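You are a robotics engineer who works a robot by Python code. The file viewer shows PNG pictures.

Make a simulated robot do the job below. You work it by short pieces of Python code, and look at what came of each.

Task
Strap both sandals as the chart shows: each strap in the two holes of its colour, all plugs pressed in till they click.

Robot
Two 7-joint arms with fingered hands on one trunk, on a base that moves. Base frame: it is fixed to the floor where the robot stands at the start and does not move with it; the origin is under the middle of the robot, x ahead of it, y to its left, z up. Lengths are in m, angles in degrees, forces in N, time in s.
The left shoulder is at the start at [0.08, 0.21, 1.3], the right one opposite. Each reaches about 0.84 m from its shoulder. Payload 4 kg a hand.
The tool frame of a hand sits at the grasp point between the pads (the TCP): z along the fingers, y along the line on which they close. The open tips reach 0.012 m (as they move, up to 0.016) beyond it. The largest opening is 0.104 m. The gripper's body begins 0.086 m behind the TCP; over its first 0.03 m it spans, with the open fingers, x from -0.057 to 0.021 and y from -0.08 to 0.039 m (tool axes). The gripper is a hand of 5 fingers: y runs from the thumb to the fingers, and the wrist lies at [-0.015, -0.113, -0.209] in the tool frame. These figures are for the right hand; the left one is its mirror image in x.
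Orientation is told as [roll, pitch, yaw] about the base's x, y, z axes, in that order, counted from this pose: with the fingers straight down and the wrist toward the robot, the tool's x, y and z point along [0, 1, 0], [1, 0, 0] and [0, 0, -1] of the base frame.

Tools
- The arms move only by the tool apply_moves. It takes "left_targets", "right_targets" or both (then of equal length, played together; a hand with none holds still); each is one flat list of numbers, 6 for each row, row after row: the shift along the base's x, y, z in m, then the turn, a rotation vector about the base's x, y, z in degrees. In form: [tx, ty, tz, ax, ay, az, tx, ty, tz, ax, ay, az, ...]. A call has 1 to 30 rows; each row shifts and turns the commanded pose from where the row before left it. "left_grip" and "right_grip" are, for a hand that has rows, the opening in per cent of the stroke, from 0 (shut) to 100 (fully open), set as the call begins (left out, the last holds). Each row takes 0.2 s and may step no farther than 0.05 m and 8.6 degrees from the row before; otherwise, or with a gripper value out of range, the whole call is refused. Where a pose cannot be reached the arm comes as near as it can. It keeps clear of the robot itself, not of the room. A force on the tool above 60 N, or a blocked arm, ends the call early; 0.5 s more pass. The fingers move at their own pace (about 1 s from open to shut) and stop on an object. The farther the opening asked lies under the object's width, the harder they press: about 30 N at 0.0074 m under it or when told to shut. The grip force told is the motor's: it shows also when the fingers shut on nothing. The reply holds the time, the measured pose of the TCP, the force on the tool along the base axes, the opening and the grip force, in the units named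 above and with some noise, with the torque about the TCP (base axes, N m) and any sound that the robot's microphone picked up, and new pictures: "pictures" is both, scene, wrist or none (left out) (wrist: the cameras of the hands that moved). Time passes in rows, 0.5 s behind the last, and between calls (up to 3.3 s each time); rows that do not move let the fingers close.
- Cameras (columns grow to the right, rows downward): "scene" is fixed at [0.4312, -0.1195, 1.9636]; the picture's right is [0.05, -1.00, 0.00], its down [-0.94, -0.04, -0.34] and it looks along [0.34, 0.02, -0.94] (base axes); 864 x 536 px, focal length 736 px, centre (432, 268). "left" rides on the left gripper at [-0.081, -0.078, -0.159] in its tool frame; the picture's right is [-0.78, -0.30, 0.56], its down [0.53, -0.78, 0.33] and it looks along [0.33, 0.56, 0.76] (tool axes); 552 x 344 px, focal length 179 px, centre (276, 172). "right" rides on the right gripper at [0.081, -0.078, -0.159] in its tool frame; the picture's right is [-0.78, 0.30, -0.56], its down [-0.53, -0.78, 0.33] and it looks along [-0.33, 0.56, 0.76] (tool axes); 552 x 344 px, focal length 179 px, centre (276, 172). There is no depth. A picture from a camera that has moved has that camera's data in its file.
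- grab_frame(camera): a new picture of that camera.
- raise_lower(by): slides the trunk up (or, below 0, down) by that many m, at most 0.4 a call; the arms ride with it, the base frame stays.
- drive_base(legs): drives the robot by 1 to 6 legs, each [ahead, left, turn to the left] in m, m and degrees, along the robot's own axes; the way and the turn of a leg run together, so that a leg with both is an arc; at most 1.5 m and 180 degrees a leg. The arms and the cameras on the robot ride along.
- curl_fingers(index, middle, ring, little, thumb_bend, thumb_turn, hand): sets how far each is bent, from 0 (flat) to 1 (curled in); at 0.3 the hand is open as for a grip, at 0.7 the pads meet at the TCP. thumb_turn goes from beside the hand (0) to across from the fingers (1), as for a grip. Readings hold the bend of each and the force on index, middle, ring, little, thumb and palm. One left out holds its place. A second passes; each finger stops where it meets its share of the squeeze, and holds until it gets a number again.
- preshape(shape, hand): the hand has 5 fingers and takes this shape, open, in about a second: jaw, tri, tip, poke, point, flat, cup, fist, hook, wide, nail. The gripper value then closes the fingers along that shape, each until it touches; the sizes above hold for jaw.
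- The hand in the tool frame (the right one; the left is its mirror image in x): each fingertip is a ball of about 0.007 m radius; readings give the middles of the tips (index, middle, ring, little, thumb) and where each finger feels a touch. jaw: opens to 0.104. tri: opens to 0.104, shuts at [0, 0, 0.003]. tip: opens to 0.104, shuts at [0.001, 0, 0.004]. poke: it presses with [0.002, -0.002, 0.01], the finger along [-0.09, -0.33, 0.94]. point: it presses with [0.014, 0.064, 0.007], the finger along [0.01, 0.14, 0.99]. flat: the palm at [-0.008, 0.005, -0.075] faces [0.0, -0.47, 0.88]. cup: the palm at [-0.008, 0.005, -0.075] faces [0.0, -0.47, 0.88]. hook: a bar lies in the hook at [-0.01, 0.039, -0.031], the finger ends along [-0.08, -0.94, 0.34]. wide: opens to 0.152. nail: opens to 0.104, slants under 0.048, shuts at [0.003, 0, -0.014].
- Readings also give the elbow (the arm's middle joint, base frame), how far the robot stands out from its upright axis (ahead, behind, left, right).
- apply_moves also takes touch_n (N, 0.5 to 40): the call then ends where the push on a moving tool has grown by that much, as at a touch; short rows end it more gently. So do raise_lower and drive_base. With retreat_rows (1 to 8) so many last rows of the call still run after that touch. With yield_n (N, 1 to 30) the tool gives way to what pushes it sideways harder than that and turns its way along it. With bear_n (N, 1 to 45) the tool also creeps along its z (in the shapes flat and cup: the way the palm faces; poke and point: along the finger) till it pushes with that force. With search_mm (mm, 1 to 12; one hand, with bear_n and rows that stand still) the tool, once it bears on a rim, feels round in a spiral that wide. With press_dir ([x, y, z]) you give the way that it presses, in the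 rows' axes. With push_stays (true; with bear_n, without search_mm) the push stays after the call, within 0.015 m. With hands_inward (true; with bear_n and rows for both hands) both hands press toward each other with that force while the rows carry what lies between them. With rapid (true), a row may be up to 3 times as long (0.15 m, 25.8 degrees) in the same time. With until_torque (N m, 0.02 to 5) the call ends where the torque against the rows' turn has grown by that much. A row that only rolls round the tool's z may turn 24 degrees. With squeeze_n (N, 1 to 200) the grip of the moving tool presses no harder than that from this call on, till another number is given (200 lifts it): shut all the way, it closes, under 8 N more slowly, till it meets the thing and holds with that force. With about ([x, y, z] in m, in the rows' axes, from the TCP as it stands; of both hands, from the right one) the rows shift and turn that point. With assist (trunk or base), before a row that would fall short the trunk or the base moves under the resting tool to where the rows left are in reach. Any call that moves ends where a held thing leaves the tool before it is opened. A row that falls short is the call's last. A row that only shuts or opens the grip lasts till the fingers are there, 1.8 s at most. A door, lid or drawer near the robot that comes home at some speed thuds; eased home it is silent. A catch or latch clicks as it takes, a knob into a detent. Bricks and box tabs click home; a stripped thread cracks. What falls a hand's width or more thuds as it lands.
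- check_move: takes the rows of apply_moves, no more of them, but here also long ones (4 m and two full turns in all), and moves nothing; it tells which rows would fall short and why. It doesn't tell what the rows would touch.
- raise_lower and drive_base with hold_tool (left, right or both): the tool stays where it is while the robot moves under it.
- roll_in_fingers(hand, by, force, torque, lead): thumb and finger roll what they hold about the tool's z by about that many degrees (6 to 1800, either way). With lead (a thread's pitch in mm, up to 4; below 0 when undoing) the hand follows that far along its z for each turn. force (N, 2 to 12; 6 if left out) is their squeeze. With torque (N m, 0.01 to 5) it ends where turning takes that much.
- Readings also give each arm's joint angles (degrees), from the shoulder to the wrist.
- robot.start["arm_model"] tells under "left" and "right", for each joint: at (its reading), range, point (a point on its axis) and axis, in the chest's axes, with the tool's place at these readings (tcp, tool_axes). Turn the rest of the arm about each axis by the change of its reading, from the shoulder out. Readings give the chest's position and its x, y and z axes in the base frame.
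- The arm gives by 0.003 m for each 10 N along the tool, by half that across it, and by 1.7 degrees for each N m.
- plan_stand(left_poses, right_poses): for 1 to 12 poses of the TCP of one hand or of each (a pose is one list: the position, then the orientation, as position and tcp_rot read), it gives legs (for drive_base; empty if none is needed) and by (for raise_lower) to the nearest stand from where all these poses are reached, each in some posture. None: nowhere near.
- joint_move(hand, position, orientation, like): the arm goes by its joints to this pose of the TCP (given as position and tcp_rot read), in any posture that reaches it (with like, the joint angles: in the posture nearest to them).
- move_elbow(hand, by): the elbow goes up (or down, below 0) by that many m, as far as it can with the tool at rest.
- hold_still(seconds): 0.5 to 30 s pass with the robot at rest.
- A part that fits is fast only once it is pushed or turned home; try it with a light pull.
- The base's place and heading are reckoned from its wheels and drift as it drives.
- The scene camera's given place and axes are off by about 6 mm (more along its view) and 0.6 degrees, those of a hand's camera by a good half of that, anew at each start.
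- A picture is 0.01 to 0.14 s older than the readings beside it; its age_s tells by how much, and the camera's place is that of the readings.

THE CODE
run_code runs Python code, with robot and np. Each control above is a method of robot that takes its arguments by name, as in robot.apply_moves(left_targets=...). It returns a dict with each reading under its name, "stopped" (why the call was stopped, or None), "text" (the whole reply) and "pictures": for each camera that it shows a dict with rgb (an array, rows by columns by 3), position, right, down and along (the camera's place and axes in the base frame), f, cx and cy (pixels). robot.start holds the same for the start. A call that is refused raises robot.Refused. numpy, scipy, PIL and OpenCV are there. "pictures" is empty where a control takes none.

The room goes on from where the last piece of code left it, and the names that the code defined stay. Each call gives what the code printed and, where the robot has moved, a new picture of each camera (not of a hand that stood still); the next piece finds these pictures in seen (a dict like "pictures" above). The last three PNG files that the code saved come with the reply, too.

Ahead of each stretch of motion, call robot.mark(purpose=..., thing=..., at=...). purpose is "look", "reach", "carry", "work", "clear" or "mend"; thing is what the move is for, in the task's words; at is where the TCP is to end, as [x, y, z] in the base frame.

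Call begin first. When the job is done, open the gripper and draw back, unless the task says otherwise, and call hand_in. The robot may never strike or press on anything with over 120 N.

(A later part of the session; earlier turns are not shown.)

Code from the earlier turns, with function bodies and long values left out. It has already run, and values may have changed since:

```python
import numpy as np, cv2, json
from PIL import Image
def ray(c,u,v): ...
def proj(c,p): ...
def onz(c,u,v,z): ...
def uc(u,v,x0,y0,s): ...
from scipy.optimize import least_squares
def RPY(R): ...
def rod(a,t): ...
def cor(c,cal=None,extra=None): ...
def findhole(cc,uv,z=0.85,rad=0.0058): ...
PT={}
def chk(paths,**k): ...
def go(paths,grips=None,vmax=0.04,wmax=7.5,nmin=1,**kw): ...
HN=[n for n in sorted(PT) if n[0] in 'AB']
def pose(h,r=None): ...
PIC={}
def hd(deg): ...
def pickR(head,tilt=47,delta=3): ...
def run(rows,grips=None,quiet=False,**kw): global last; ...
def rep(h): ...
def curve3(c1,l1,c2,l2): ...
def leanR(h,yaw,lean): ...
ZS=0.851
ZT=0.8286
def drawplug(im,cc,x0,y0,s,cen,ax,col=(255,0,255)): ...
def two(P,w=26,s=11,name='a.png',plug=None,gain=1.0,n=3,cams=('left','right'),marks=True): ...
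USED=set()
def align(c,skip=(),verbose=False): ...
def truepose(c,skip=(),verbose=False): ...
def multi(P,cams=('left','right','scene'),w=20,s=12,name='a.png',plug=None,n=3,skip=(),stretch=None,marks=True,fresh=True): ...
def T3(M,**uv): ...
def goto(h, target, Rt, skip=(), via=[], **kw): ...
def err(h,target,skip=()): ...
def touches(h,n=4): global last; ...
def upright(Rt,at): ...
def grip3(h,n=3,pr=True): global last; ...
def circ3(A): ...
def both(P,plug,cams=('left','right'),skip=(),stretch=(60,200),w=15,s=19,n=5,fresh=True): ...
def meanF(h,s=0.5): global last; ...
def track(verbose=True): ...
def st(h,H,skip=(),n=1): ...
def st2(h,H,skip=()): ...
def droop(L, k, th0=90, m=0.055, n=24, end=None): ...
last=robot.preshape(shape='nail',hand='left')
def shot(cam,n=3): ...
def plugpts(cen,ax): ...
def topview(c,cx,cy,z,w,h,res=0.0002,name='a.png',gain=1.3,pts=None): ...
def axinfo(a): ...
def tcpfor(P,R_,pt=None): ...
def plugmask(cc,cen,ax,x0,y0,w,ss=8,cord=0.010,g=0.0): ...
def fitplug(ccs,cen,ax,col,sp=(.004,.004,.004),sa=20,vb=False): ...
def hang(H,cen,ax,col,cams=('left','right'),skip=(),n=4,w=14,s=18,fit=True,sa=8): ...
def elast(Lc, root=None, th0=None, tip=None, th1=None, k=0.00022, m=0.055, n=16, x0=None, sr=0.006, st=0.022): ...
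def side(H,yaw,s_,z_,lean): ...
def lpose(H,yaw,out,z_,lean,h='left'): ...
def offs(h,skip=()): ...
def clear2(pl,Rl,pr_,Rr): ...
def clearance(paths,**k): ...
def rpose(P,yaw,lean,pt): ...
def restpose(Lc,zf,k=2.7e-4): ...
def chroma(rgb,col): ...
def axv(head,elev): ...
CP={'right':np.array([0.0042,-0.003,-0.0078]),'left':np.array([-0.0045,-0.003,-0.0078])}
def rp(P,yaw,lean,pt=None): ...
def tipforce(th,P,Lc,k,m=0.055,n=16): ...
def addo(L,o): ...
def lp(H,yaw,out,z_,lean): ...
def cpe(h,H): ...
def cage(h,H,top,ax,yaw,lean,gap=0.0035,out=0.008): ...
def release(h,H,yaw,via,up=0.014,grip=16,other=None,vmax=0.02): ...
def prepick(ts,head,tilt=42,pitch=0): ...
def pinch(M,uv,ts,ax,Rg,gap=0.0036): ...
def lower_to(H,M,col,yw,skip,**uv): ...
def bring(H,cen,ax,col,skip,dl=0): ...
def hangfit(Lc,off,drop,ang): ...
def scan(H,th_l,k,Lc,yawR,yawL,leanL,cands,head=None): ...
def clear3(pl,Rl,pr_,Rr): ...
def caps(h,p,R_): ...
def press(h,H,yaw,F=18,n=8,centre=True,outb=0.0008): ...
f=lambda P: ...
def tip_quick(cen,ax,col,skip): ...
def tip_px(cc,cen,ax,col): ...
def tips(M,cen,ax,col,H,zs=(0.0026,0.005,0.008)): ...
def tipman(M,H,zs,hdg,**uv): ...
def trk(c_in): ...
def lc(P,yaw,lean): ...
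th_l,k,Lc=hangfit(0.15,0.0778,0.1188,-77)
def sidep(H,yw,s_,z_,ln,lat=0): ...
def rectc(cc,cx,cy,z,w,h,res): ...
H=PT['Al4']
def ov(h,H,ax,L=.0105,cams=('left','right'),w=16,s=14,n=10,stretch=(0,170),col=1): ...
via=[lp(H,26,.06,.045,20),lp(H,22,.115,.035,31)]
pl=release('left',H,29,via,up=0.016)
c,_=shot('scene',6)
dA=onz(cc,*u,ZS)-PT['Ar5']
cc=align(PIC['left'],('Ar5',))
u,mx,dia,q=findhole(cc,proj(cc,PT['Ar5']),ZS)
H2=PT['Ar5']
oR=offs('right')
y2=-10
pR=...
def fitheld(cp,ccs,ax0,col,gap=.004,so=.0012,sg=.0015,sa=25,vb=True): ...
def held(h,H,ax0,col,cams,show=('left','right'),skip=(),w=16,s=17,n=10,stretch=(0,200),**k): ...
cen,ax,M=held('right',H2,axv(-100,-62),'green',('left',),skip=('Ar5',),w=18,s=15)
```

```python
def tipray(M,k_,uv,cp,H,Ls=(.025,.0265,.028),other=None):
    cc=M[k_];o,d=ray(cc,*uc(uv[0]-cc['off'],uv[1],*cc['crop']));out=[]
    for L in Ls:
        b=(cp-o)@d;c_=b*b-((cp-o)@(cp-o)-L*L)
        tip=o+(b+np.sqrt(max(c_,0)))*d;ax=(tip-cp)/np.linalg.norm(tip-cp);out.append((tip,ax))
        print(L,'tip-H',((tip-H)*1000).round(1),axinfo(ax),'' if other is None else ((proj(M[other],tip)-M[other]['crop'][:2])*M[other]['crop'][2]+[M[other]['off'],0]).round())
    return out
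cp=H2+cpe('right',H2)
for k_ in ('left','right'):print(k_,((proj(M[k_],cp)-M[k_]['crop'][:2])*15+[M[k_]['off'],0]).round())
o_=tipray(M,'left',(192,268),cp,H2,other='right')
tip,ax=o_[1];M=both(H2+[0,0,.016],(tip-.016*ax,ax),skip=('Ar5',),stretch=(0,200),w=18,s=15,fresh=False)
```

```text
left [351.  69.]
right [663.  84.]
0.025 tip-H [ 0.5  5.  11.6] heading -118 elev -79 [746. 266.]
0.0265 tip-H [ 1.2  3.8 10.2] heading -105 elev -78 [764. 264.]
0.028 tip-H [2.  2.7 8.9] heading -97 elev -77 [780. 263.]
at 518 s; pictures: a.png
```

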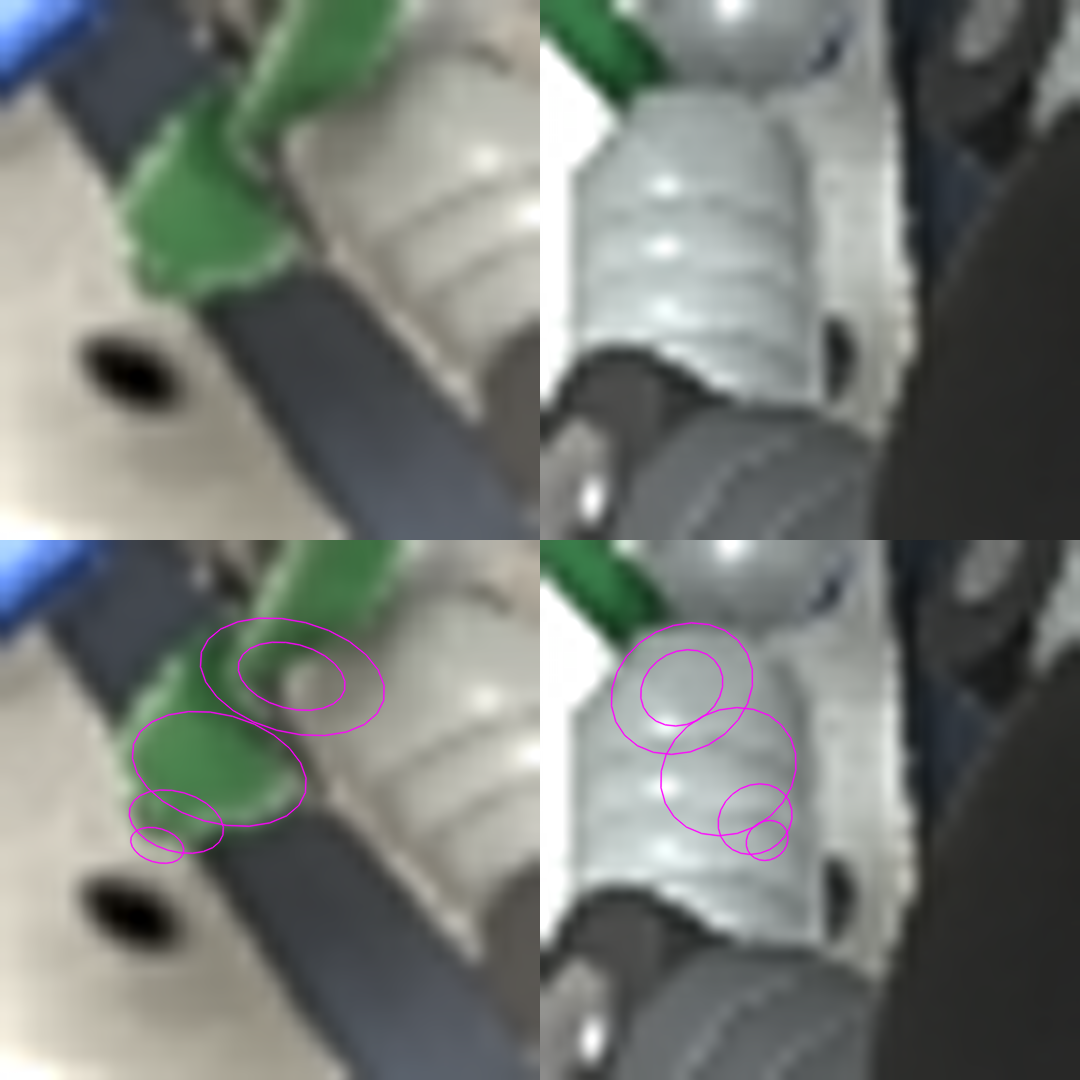

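```python
r=run({'right':[[-.001,-.001,-.002,0,0,0],[-.0012,-.001,-.003,0,0,0],[-.0006,-.0005,-.002,0,0,0]]})
ax=axv(-92,-74)
M=multi(H2+[0,0,.012],cams=('left','right'),n=10,w=18,s=15,marks=False,skip=('Ar5',));cp=H2+cpe('right',H2);print((cp-H2)*1000)
cen=cp+[.001,0,0]+.0105*ax;print('model tip',(cen+.016*ax-H2)*1000)
M=both(H2+[0,0,.012],(cen,ax),skip=('Ar5',),stretch=(0,200),w=18,s=15,fresh=False)
for z in (0,2,4,6): print(z,((proj(M['left'],H2+[0,0,z*1e-3])-M['left']['crop'][:2])*15).round())
```

```text
t518.4 right [0.7125 0.0984 0.8703] [ 40.    0.1 -10.1] F [-1.0, 0.2, -0.2] w 0.0002 gf 3.2 tips [3.8, 5.4, -12.8] [1.1, -9.9, -13.7] ff [0.0, 0.0, 0.0, 0.1, 1.6, 0.1] touch [None, None, None, None, [-0.5, -5.0, -6.2]]
[-0.3283  6.8641 27.5661]
model tip [ 0.4168 -0.4359  2.0927]
0 [168. 343.]
2 [185. 331.]
4 [202. 320.]
6 [219. 308.]
at 518 s; pictures: scene, right, a.png
```

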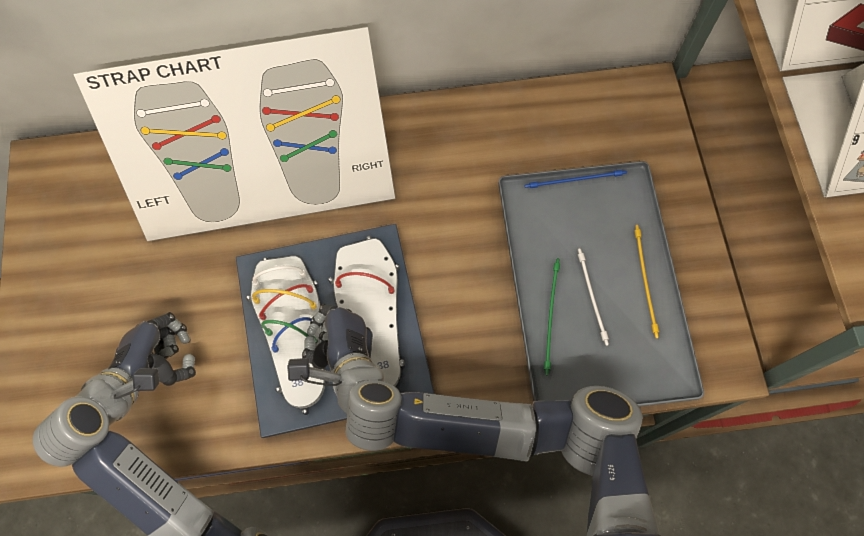

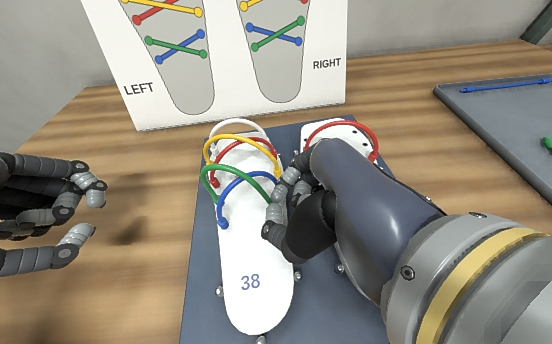

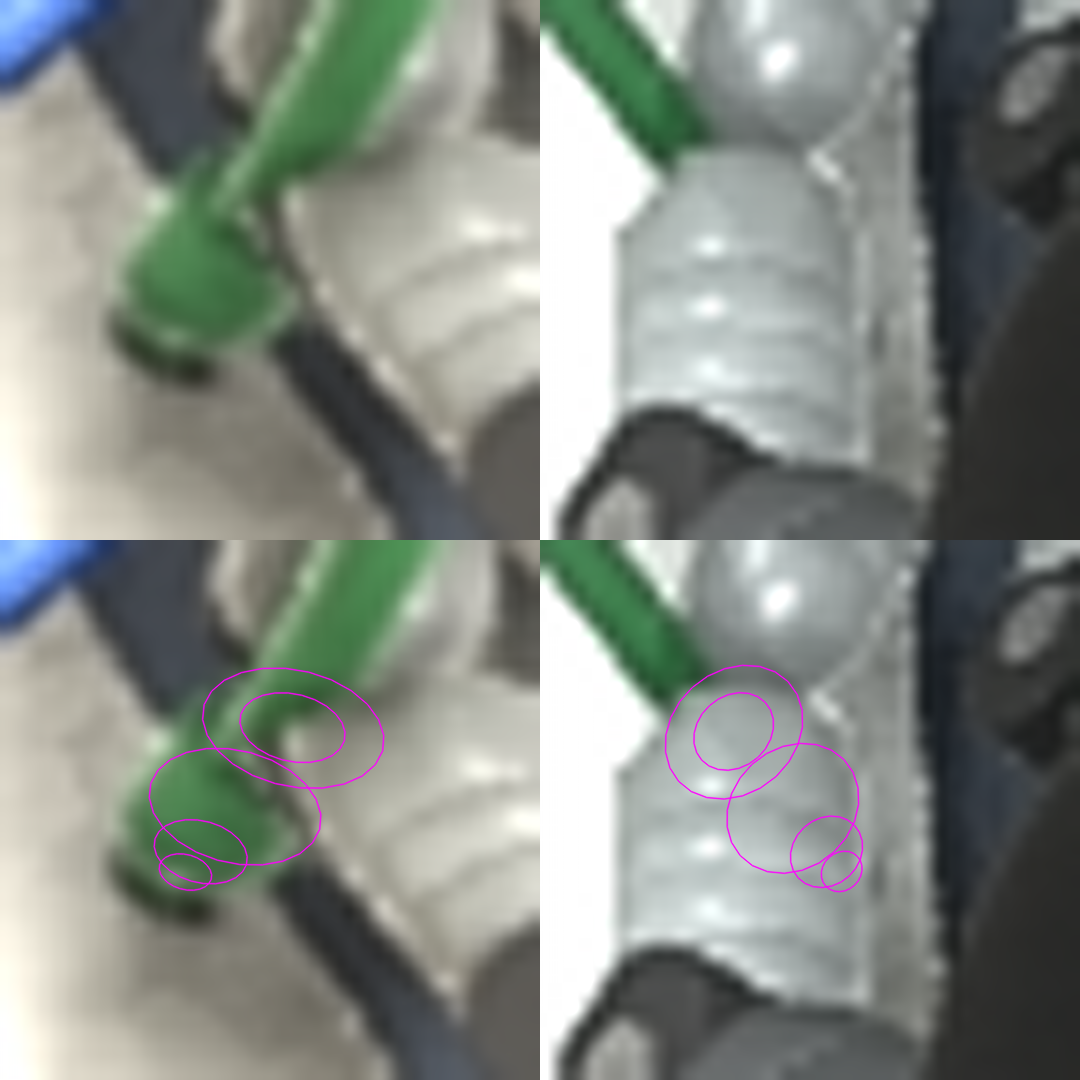

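```python
r=run({'right':[[0,-.0002,-.0012,0,0,0]]*4},touch_n=1.8)
M=multi(H2+[0,0,.012],cams=('left','right'),n=10,w=18,s=15,marks=False,skip=('Ar5',));cp=H2+cpe('right',H2);print((cp-H2)*1000)
tip=H2+[0,0,-.002];ax=tip-cp-[.001,.001,0];ax/=np.linalg.norm(ax);print(axinfo(ax),np.linalg.norm(tip-cp))
M=both(H2+[0,0,.012],(tip-.016*ax,ax),skip=('Ar5',),stretch=(0,200),w=18,s=15,fresh=False)
```

```text
t519.4 right [0.7127 0.0981 0.8696] [ 40.    0.1 -10.1] F [-0.7, -0.9, 0.7] w 0.0002 gf 2.9 tips [3.8, 5.4, -12.8] [1.1, -9.9, -13.7] ff [0.1, 0.0, 0.1, 0.1, 2.0, 0.0] touch [None, None, None, None, [-0.5, -5.9, -6.8]]
   >> stopped in row 3 (right hand): the force on the tool changed by as much as was asked; the commanded pose now l {}
[ 0.1246  6.9016 26.9351]
heading -98 elev -75 0.02974705935891073
at 519 s; pictures: scene, a.png
```

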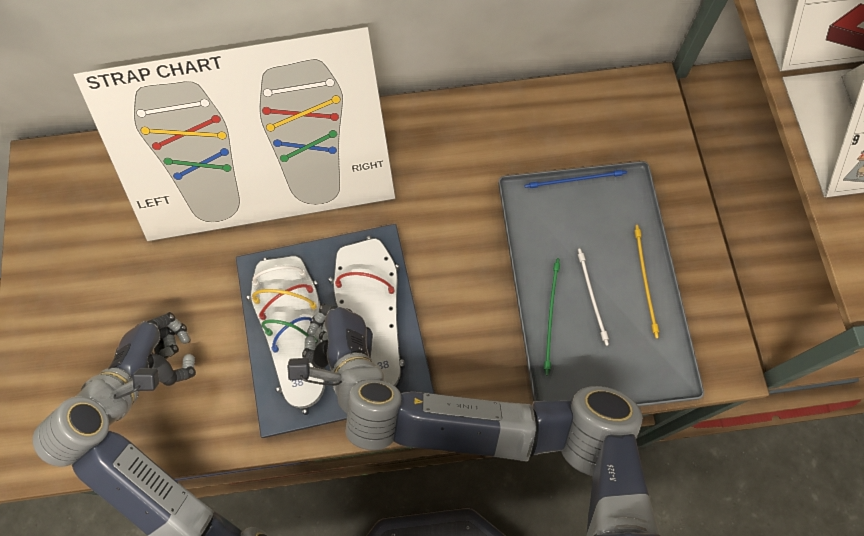

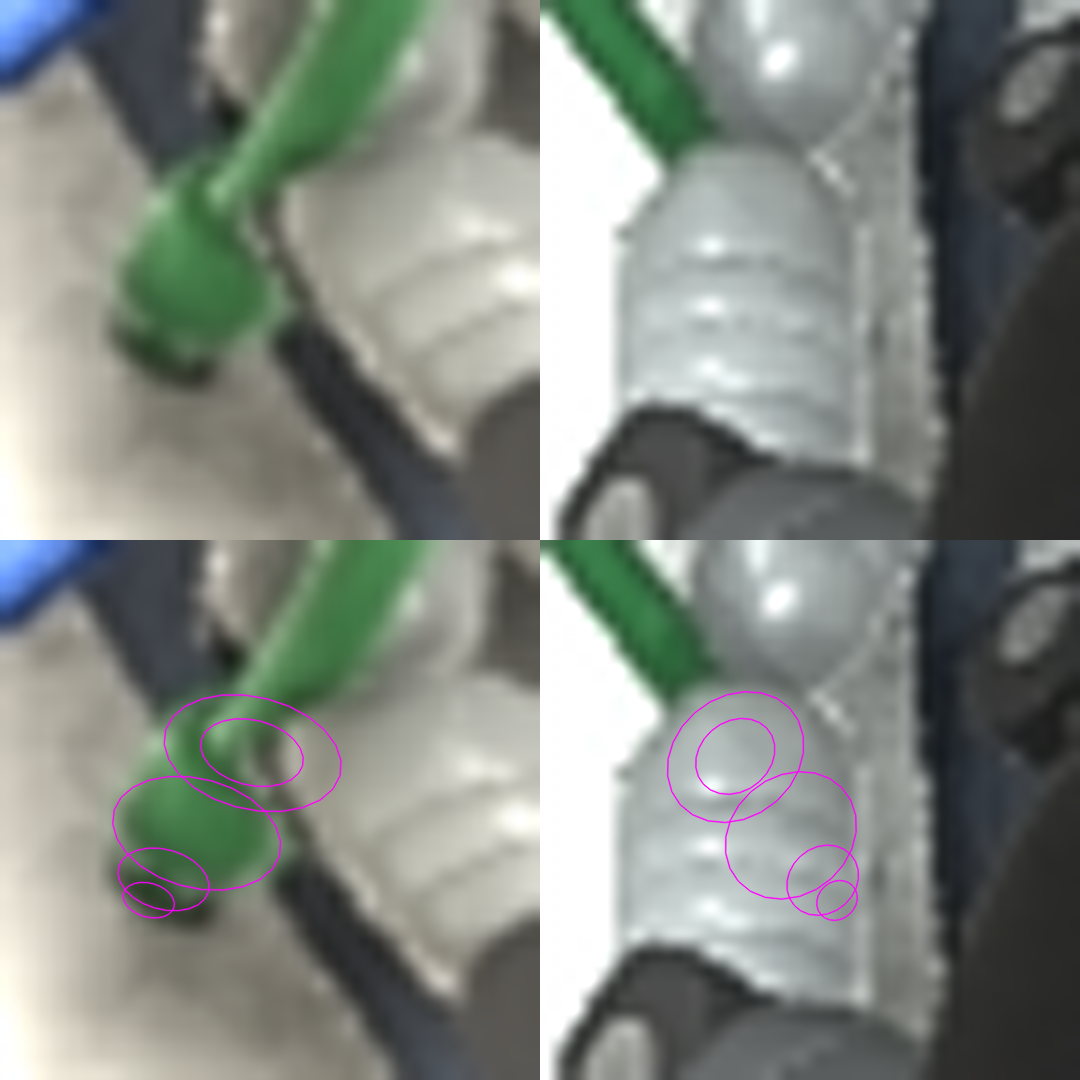

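```python
oR=offs('right',('Ar5',))
pR=addo([rp(H2+[-.0003,.003,.026],y2,35),rp(H2+[-.0008,-.0005,.0258],y2,24),rp(H2+[-.0012,-.001,.0255],y2,7)],oR)
robot.mark(purpose='work',thing='green strap: second plug, stand upright and press in',at=pR[-1][0].tolist())
r=go({'right':pR},vmax=0.004,wmax=5)
M=multi(H2+[0,0,.012],cams=('left','right'),n=10,w=18,s=15,marks=False,skip=('Ar5',));cp=H2+cpe('right',H2);print((cp-H2)*1000)
M=both(H2+[0,0,.012],(H2+[0,0,.014],axv(0,-90)),skip=('Ar5',),stretch=(0,200),w=18,s=15,fresh=False)
```

```text
t521.5 right [0.7105 0.0872 0.8685] [  6.9   0.2 -10.2] F [0.9, -0.4, 2.4] w 0.0002 gf 3.5 tips [3.8, 5.4, -12.8] [1.6, -10.0, -14.1] ff [0.1, 0.1, 0.0, 0.0, 0.0, 0.0] touch None
[-0.6406  1.4392 25.7824]
at 521 s; pictures: scene, right, a.png
```

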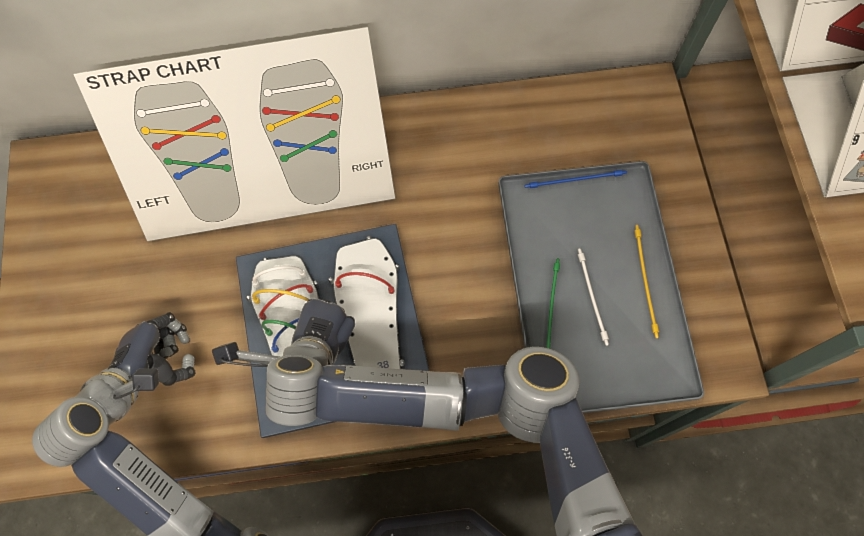

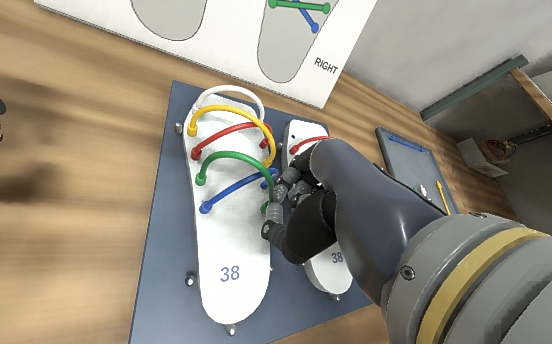

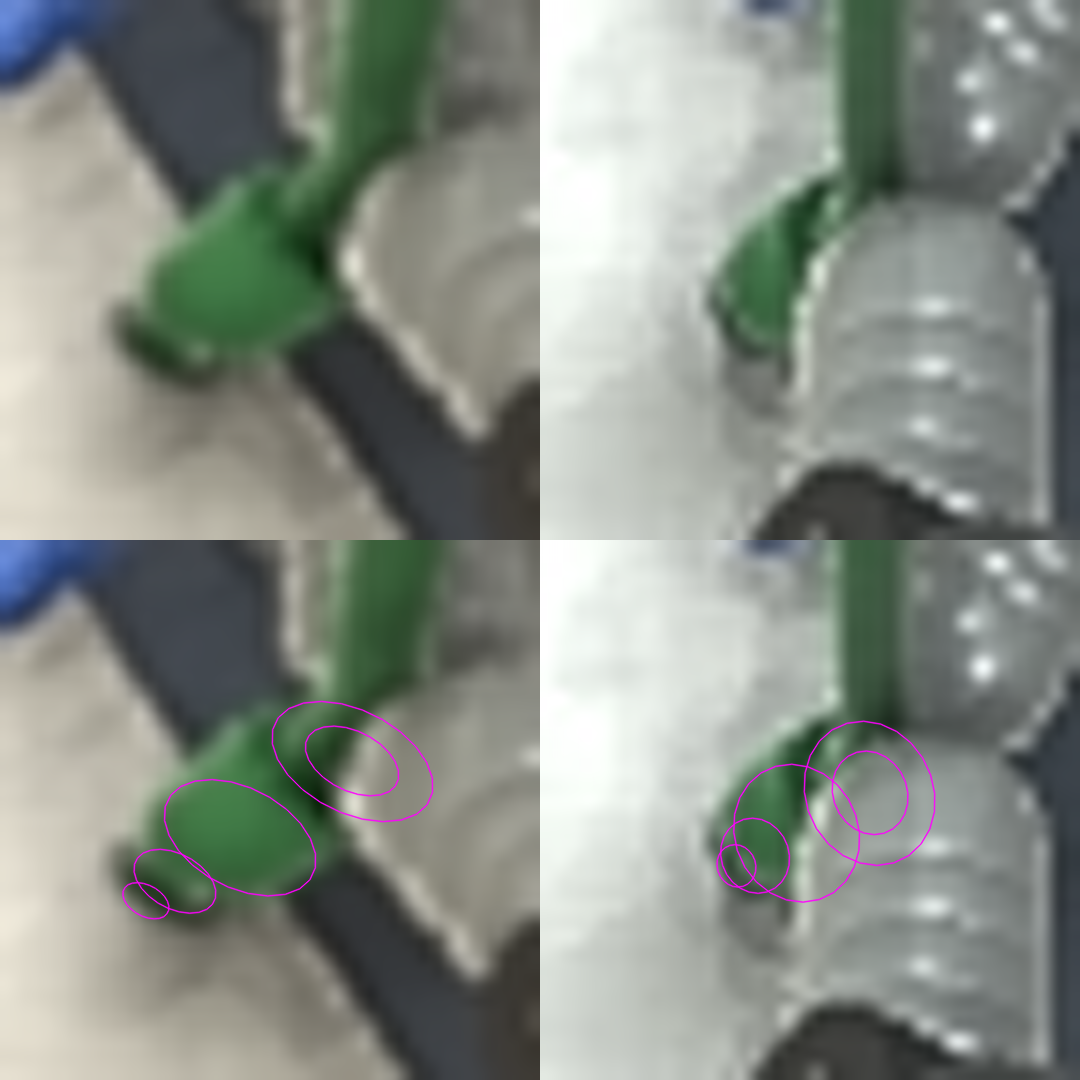

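```python
r=run({'right':[[-.0003,-.0014,0,0,0,0],[-.0002,-.0012,-.0004,0,0,0]]},quiet=True)
r=run({'right':[[0]*6]*8},bear_n=18,press_dir=[0,0,-1]);print(cpe('right',H2)*1000,last['right_contact_force'],last['right_ft_torque'])
M=both(H2+[0,0,.008],(H2+[0,0,.006],axv(0,-90)),skip=('Ar5',),stretch=(0,200),w=16,s=13)
```

```text
t524.2 right [0.7118 0.0852 0.8571] [  7.5  -0.2 -10. ] F [0.06, 0.34, 10.21] w 0.0026 gf 3.8 tips [4.3, 4.5, -15.3] [2.7, -8.7, -16.5] ff [0.0, 0.0, 0.0, 0.1, 0.0, 0.1] touch None
   >>  {'heard': 'snap'}
[ 0.7848 -0.66   14.3817] [-0.3, 1.1, 16.1] [0.08, 0.02, -0.03]
at 524 s; pictures: scene, right, a.png
```

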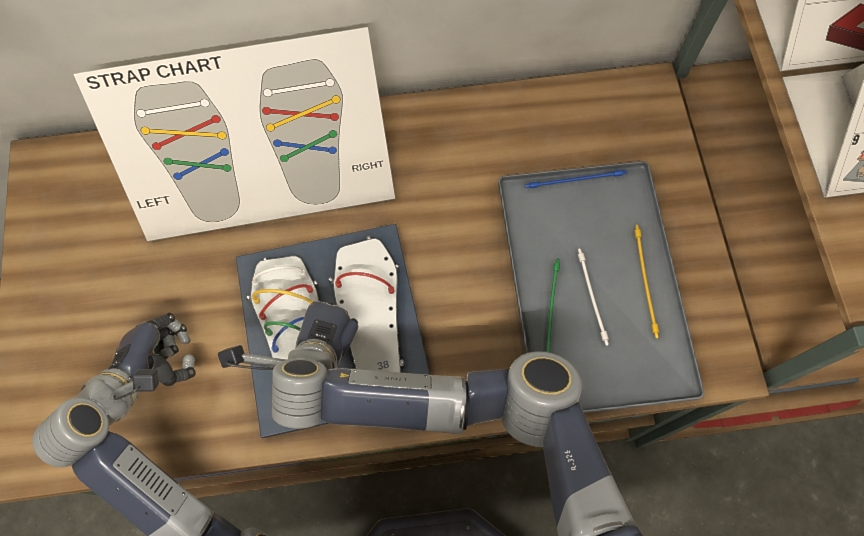

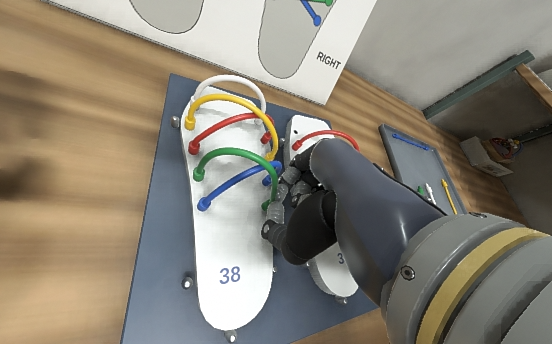

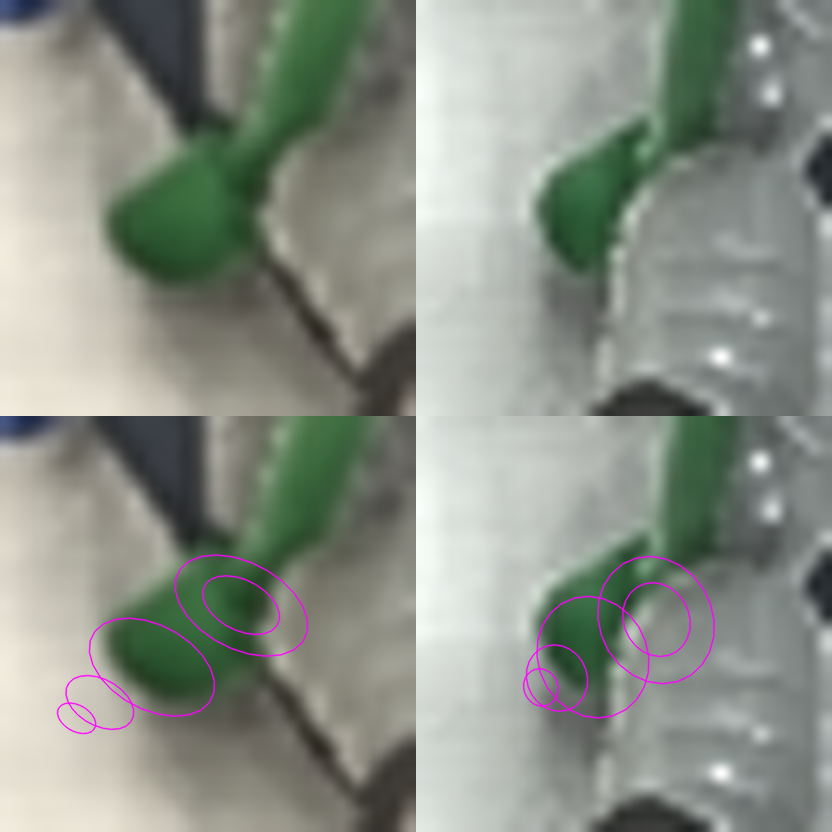

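```python
USED.add('Ar5') if isinstance(USED,set) else USED.append('Ar5')
c,_=shot('scene',8);cs=cor(c);TV=topview(c,0.90,-0.34,ZT+.001,0.24,0.32,res=0.0003,gain=1.1)
print({n:PT[n][:2].round(3).tolist() for n in HN})
for Lc_ in (0.12,):
  for ln in (0,8,16,25):
    th,P,Mr=elast(Lc_,np.zeros(2),15.5+22+ln,k=k,sr=1e-4)
    print(Lc_,ln,'top',P[-2].round(4),'tip',P[-1].round(4),'ang',np.degrees(th[-1]).round(1))
```

```text
{'Al1': [0.797, 0.193], 'Al2': [0.769, 0.188], 'Al3': [0.743, 0.175], 'Al4': [0.718, 0.162], 'Al5': [0.693, 0.149], 'Ar1': [0.817, 0.121], 'Ar2': [0.792, 0.107], 'Ar3': [0.765, 0.098], 'Ar4': [0.737, 0.094], 'Ar5': [0.709, 0.089], 'Bl1': [0.831, 0.063], 'Bl2': [0.803, 0.062], 'Bl3': [0.775, 0.055], 'Bl4': [0.749, 0.044], 'Bl5': [0.723, 0.034], 'Br1': [0.852, -0.009], 'Br2': [0.826, -0.02], 'Br3': [0.797, -0.022], 'Br4': [0.769, -0.023], 'Br5': [0.74, -0.026]}
0.12 0 top [ 0.0916 -0.0563] tip [ 0.1033 -0.0749] ang -57.9
0.12 8 top [ 0.0944 -0.0482] tip [ 0.1071 -0.0662] ang -55.0
0.12 16 top [ 0.0967 -0.0396] tip [ 0.1103 -0.0569] ang -51.8
0.12 25 top [ 0.0986 -0.0292] tip [ 0.1133 -0.0455] ang -47.9
at 524 s; pictures: a.png
```

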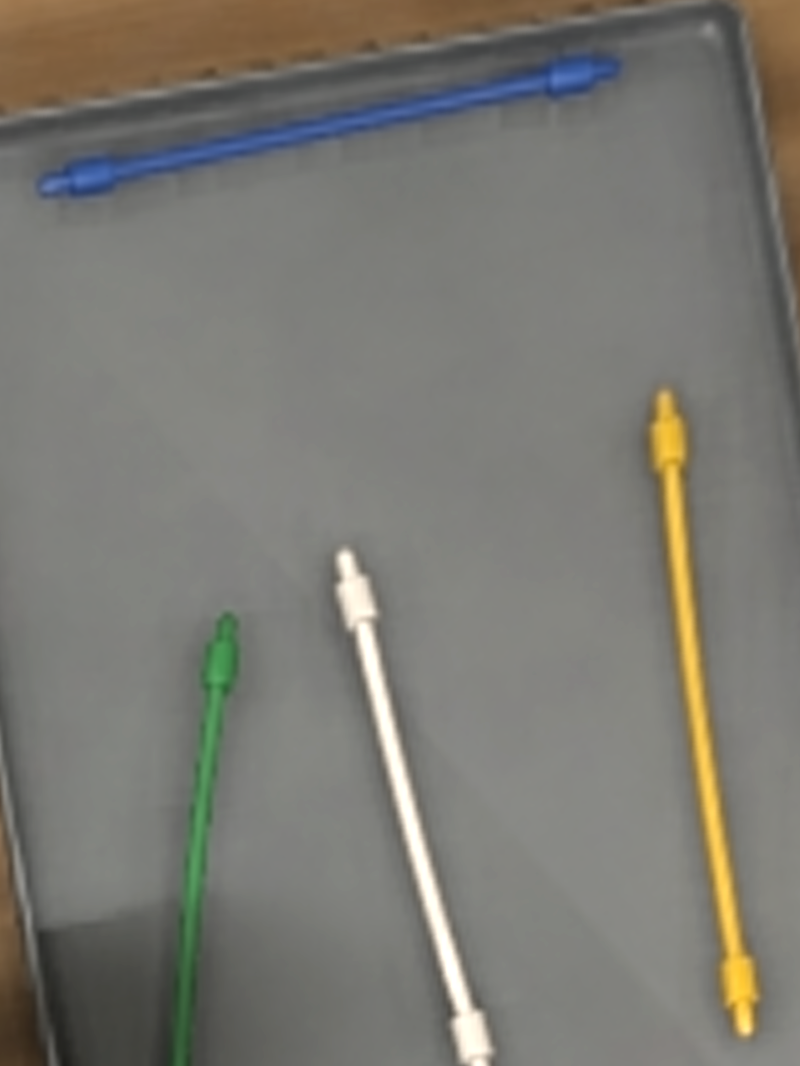

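```python
def Lframe(ax,yawR,rho,roll):
    # left hand: plug axis rho deg outward of tool z; roll about the plug axis (0 = pinch axis normal to the hang plane, negative = camera toward the heel)
    th=np.degrees(np.arccos(-ax[2]));R_=leanR('left',yawR,rho-th)
    a0=axv(yawR+90,-90+th);c_=np.cross(a0,ax);s_=np.linalg.norm(c_)
    if s_>1e-6:R_=rod(c_/s_,np.arcsin(s_))@R_
    return rod(-ax,np.radians(roll))@R_
def handover(Lc_,P0,yawR,ln,rho,roll,th0=37.5):
    th,P,Mr=elast(Lc_,np.zeros(2),th0+ln,k=k,sr=1e-4);ax=axv(yawR+90,np.degrees(th[-1]))
    top=P0+.004*ax;root=top-P[-2,0]*hd(yawR+90)-[0,0,P[-2,1]]
    RL=Lframe(ax,yawR,rho,roll);return (P0-RL@CP['left'],RL),rp(root,yawR,ln),ax
P0=PT['Bl1']+[0,0,.07]
for ln in (-10,0,10,20,30):
    out=[]
    for roll in (0,-20,-35,-50,-65):
        L_,R_,ax=handover(0.12,P0,25,ln,14,roll);out.append('%d: %.3f %s'%(roll,clear2(*L_,*R_),RPY(L_[1]).round()))
    print(ln,axinfo(ax),' | '.join(out))
```

```text
-10 heading 115 elev -61 0: -0.036 [15.  0. 25.] | -20: -0.052 [13.  9.  7.] | -35: -0.039 [10. 16. -7.] | -50: -0.012 [  5.  22. -21.] | -65: -0.008 [ -1.  26. -37.]
0 heading 115 elev -58 0: -0.029 [18.  0. 25.] | -20: -0.068 [17. 10.  8.] | -35: -0.042 [13. 18. -6.] | -50: -0.009 [  8.  24. -20.] | -65: 0.006 [  1.  29. -36.]
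10 heading 115 elev -54 0: -0.037 [22. -0. 25.] | -20: -0.064 [20. 12.  9.] | -35: -0.034 [17. 20. -5.] | -50: -0.003 [ 11.  27. -19.] | -65: 0.002 [  3.  32. -35.]
20 heading 115 elev -50 0: -0.041 [26.  0. 25.] | -20: -0.046 [24. 13.  9.] | -35: -0.022 [20. 22. -3.] | -50: 0.000 [ 14.  29. -17.] | -65: 0.000 [  5.  36. -34.]
30 heading 115 elev -45 0: -0.037 [31.  0. 25.] | -20: -0.030 [29. 14. 10.] | -35: -0.007 [25. 24. -2.] | -50: 0.003 [ 18.  32. -15.] | -65: 0.003 [  9.  39. -32.]
at 524 s; pictures: none, as the robot has not moved
```

```python
def handover(Lc_,P0,yawR,ln,rho,roll,rollR=0,th0=37.5,cache={}):
    key=(Lc_,ln,th0)
    if key not in cache:cache[key]=elast(Lc_,np.zeros(2),th0+ln,k=k,sr=1e-4)
    th,P,Mr=cache[key];ax=axv(yawR+90,np.degrees(th[-1]))
    top=P0+.004*ax;root=top-P[-2,0]*hd(yawR+90)-[0,0,P[-2,1]]
    RL=Lframe(ax,yawR,rho,roll);RR=rod(axv(yawR+90,42+ln),np.radians(rollR))@leanR('right',yawR,ln)
    return (P0-RL@CP['left'],RL),(root-RR@CP['right'],RR),ax
for rho in (18,24,30):
  for ln in (-10,0,10,20):
    for rr in (0,20,40):
        out=[]
        for roll in (0,-20,-35,-50):
            L_,R_,ax=handover(0.12,P0,25,ln,rho,roll,rr);out.append('%d: %.3f %s'%(roll,clear2(*L_,*R_),RPY(L_[1]).round()))
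        print(rho,ln,rr,RPY(R_[1]).round(),' | '.join(out))
```

```text
18 -10 0 [-10.   0.  25.] 0: -0.032 [11.  0. 25.] | -20: -0.058 [9. 9. 7.] | -35: -0.033 [ 6. 16. -7.] | -50: -0.015 [  1.  22. -21.]
18 -10 20 [-8. 17. 36.] 0: -0.009 [11.  0. 25.] | -20: -0.053 [9. 9. 7.] | -35: -0.057 [ 6. 16. -7.] | -50: -0.025 [  1.  22. -21.]
18 -10 40 [-3. 33. 49.] 0: 0.023 [11.  0. 25.] | -20: -0.016 [9. 9. 7.] | -35: -0.041 [ 6. 16. -7.] | -50: -0.044 [  1.  22. -21.]
18 0 0 [ 0.  0. 25.] 0: -0.038 [14.  0. 25.] | -20: -0.066 [13. 10.  8.] | -35: -0.031 [ 9. 18. -6.] | -50: -0.003 [  4.  24. -20.]
18 0 20 [ 2. 15. 39.] 0: -0.012 [14.  0. 25.] | -20: -0.042 [13. 10.  8.] | -35: -0.038 [ 9. 18. -6.] | -50: -0.014 [  4.  24. -20.]
18 0 40 [ 8. 29. 54.] 0: 0.023 [14.  0. 25.] | -20: -0.008 [13. 10.  8.] | -35: -0.023 [ 9. 18. -6.] | -50: -0.022 [  4.  24. -20.]
18 10 0 [10.  0. 25.] 0: -0.043 [18.  0. 25.] | -20: -0.050 [16. 12.  9.] | -35: -0.021 [13. 20. -5.] | -50: 0.003 [  7.  27. -19.]
18 10 20 [12. 12. 41.] 0: -0.010 [18.  0. 25.] | -20: -0.025 [16. 12.  9.] | -35: -0.018 [13. 20. -5.] | -50: 0.002 [  7.  27. -19.]
18 10 40 [17. 23. 58.] 0: 0.026 [18.  0. 25.] | -20: 0.004 [16. 12.  9.] | -35: -0.004 [13. 20. -5.] | -50: -0.002 [  7.  27. -19.]
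18 20 0 [20.  0. 25.] 0: -0.039 [22.  0. 25.] | -20: -0.033 [20. 13.  9.] | -35: -0.007 [16. 22. -3.] | -50: 0.002 [ 10.  29. -17.]
18 20 20 [21.  9. 43.] 0: -0.003 [22.  0. 25.] | -20: -0.008 [20. 13.  9.] | -35: 0.001 [16. 22. -3.] | -50: 0.014 [ 10.  29. -17.]
18 20 40 [26. 18. 62.] 0: 0.032 [22.  0. 25.] | -20: 0.018 [20. 13.  9.] | -35: 0.015 [16. 22. -3.] | -50: 0.011 [ 10.  29. -17.]
24 -10 0 [-10.   0.  25.] 0: -0.041 [ 5.  0. 25.] | -20: -0.057 [3. 9. 7.] | -35: -0.020 [ 0. 16. -7.] | -50: -0.013 [ -5.  22. -21.]
24 -10 20 [-8. 17. 36.] 0: -0.015 [ 5.  0. 25.] | -20: -0.048 [3. 9. 7.] | -35: -0.036 [ 0. 16. -7.] | -50: -0.005 [ -5.  22. -21.]
24 -10 40 [-3. 33. 49.] 0: 0.020 [ 5.  0. 25.] | -20: -0.016 [3. 9. 7.] | -35: -0.032 [ 0. 16. -7.] | -50: -0.023 [ -5.  22. -21.]
24 0 0 [ 0.  0. 25.] 0: -0.045 [ 8.  0. 25.] | -20: -0.046 [ 7. 10.  8.] | -35: -0.012 [ 3. 18. -6.] | -50: 0.002 [ -2.  24. -20.]
24 0 20 [ 2. 15. 39.] 0: -0.011 [ 8.  0. 25.] | -20: -0.029 [ 7. 10.  8.] | -35: -0.017 [ 3. 18. -6.] | -50: 0.001 [ -2.  24. -20.]
24 0 40 [ 8. 29. 54.] 0: 0.025 [ 8.  0. 25.] | -20: -0.002 [ 7. 10.  8.] | -35: -0.010 [ 3. 18. -6.] | -50: -0.003 [ -2.  24. -20.]
24 10 0 [10.  0. 25.] 0: -0.039 [12.  0. 25.] | -20: -0.029 [10. 12.  9.] | -35: -0.001 [ 7. 20. -5.] | -50: 0.005 [  1.  27. -19.]
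24 10 20 [12. 12. 41.] 0: -0.003 [12.  0. 25.] | -20: -0.010 [10. 12.  9.] | -35: 0.002 [ 7. 20. -5.] | -50: 0.006 [  1.  27. -19.]
24 10 40 [17. 23. 58.] 0: 0.032 [12.  0. 25.] | -20: 0.015 [10. 12.  9.] | -35: 0.011 [ 7. 20. -5.] | -50: 0.017 [  1.  27. -19.]
24 20 0 [20.  0. 25.] 0: -0.027 [16.  0. 25.] | -20: -0.012 [14. 13.  9.] | -35: 0.001 [10. 22. -3.] | -50: 0.002 [  4.  29. -17.]
24 20 20 [21.  9. 43.] 0: 0.008 [16.  0. 25.] | -20: 0.009 [14. 13.  9.] | -35: 0.016 [10. 22. -3.] | -50: 0.012 [  4.  29. -17.]
24 20 40 [26. 18. 62.] 0: 0.041 [16.  0. 25.] | -20: 0.031 [14. 13.  9.] | -35: 0.026 [10. 22. -3.] | -50: 0.017 [  4.  29. -17.]
30 -10 0 [-10.   0.  25.] 0: -0.047 [-1.  0. 25.] | -20: -0.040 [-3.  9.  7.] | -35: -0.014 [-6. 16. -7.] | -50: -0.004 [-11.  22. -21.]
30 -10 20 [-8. 17. 36.] 0: -0.013 [-1.  0. 25.] | -20: -0.032 [-3.  9.  7.] | -35: -0.015 [-6. 16. -7.] | -50: 0.006 [-11.  22. -21.]
30 -10 40 [-3. 33. 49.] 0: 0.023 [-1.  0. 25.] | -20: -0.008 [-3.  9.  7.] | -35: -0.015 [-6. 16. -7.] | -50: -0.002 [-11.  22. -21.]
30 0 0 [ 0.  0. 25.] 0: -0.039 [ 2.  0. 25.] | -20: -0.025 [ 1. 10.  8.] | -35: 0.001 [-3. 18. -6.] | -50: 0.012 [ -8.  24. -20.]
30 0 20 [ 2. 15. 39.] 0: -0.003 [ 2.  0. 25.] | -20: -0.011 [ 1. 10.  8.] | -35: 0.000 [-3. 18. -6.] | -50: 0.004 [ -8.  24. -20.]
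30 0 40 [ 8. 29. 54.] 0: 0.032 [ 2.  0. 25.] | -20: 0.011 [ 1. 10.  8.] | -35: 0.007 [-3. 18. -6.] | -50: 0.010 [ -8.  24. -20.]
30 10 0 [10.  0. 25.] 0: -0.025 [ 6.  0. 25.] | -20: -0.008 [ 4. 12.  9.] | -35: 0.003 [ 1. 20. -5.] | -50: 0.007 [ -5.  27. -19.]
30 10 20 [12. 12. 41.] 0: 0.010 [ 6.  0. 25.] | -20: 0.009 [ 4. 12.  9.] | -35: 0.008 [ 1. 20. -5.] | -50: 0.005 [ -5.  27. -19.]
30 10 40 [17. 23. 58.] 0: 0.043 [ 6.  0. 25.] | -20: 0.029 [ 4. 12.  9.] | -35: 0.029 [ 1. 20. -5.] | -50: 0.020 [ -5.  27. -19.]
30 20 0 [20.  0. 25.] 0: -0.010 [10.  0. 25.] | -20: -0.000 [ 8. 13.  9.] | -35: 0.002 [ 4. 22. -3.] | -50: 0.007 [ -2.  29. -17.]
30 20 20 [21.  9. 43.] 0: 0.024 [10.  0. 25.] | -20: 0.020 [ 8. 13.  9.] | -35: 0.013 [ 4. 22. -3.] | -50: 0.012 [ -2.  29. -17.]
30 20 40 [26. 18. 62.] 0: 0.046 [10.  0. 25.] | -20: 0.038 [ 8. 13.  9.] | -35: 0.030 [ 4. 22. -3.] | -50: 0.022 [ -2.  29. -17.]
at 524 s; pictures: none, as the robot has not moved
```

```python
ts=TV(363,622);print(ts)
pg,Rg,ax=prepick(ts,14,42,0)
via=[rp([0.725,0.01,0.925],5,4),rp([0.77,-0.13,0.925],42,-14),rp([0.845,-0.275,0.89],86,-35),(pg+[0,0,.03],Rg),(pg+[0,0,.015],Rg)]
pl=release('right',H2,y2,via,up=0.012)
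robot.mark(purpose='reach',thing='white strap (for the right sandal)',at=pg.tolist())
r=go({'right':pl},grips={'right':14})
cen=ts+.006*ax
M=both(cen,(cen,ax),cams=('right',),stretch=None,w=22,s=13)
track()
Image.fromarray(np.clip(shot('left',3)[0]['rgb'],0,255).astype(np.uint8)).resize((1104,688),Image.BICUBIC).save('left.png')
```

```text
[ 0.8733 -0.3289  0.8296]
pull: cord point-H [-0.1 -1.7 19.1] F [-0.4, 1.5, 3.4]
t529.7 right [ 0.8761 -0.3286  0.8381] [-41.7   0.3 103.7] F [-0.1, -0.1, -0.2] w 0.0152 gf 0.2 tips [2.8, 14.9, -14.2] [2.4, -14.5, -15.2] ff [0.1, 0.0, 0.0, 0.1, 0.0, 0.0] touch None
A not seen
B 8 holes; shift [-0.6 -0.7] turn -0.17;
at 530 s; pictures: scene, right, a.png, left.png
```

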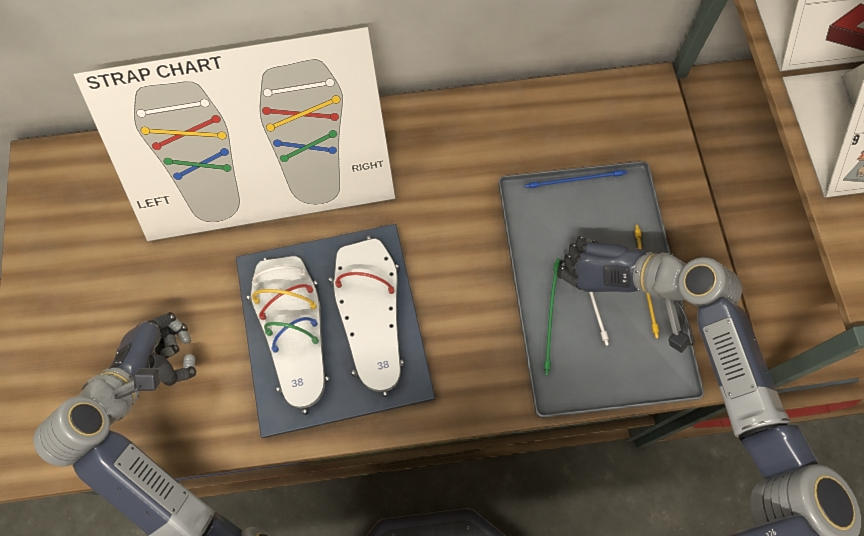

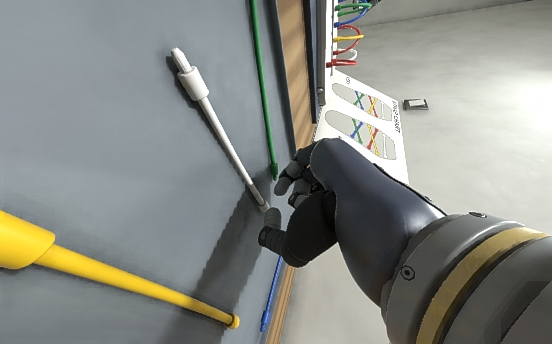

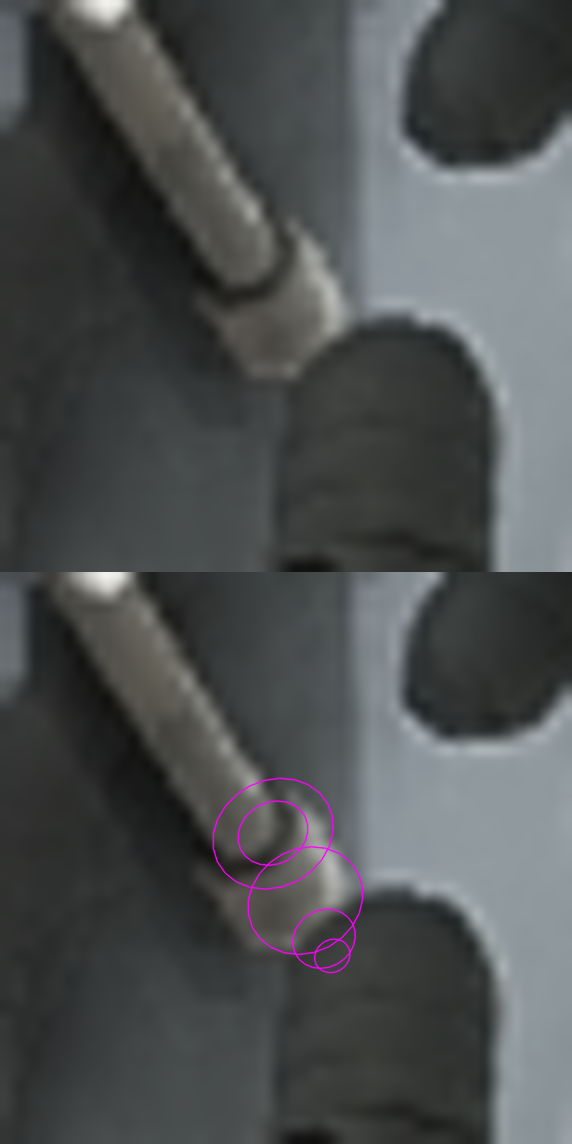

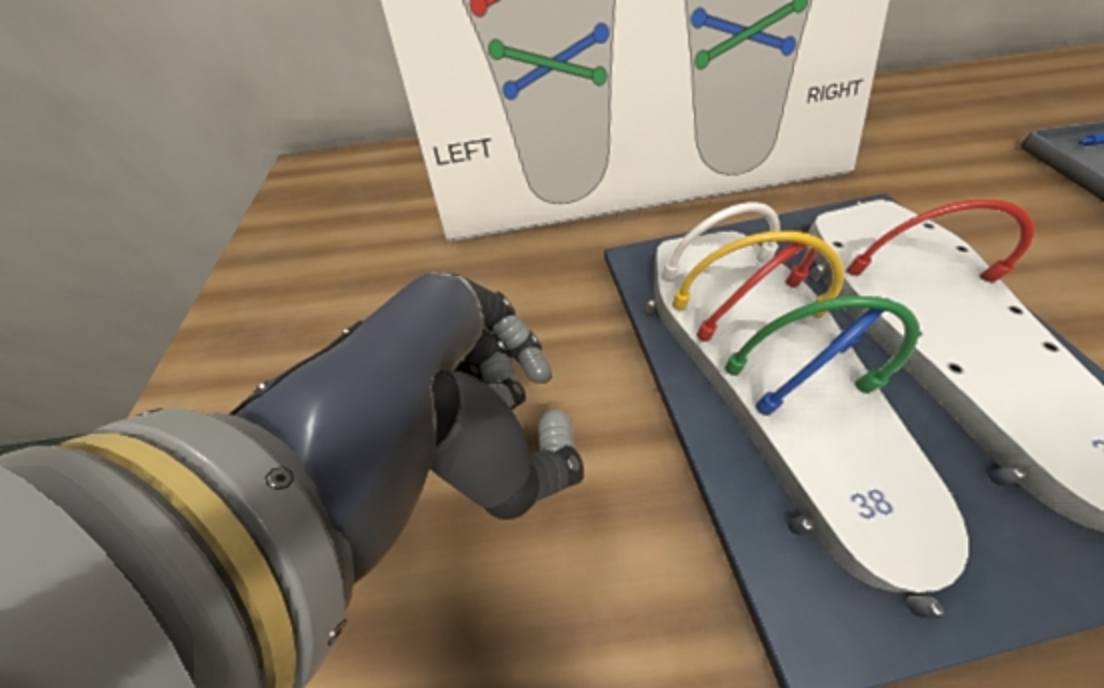

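```python
top,tg,e=pinch(M,(243,260),ts,ax,Rg,gap=0.0034)
cen=top+.006*ax
print(pose('right')[0])
M=both(cen,(cen,ax),cams=('right',),stretch=(0,150),w=22,s=13)
```

```text
top [ 0.874  -0.3292  0.827 ] [0.0003, 0.0003]
pinch-target [0.1 1.6 3.3] along 0.4 [-0.8, 0.4, 0.2] [0.0, 0.0, 0.0, 0.0, 0.0, 0.1]
[ 0.8782 -0.3235  0.8276]
at 531 s; pictures: scene, right, a.png
```

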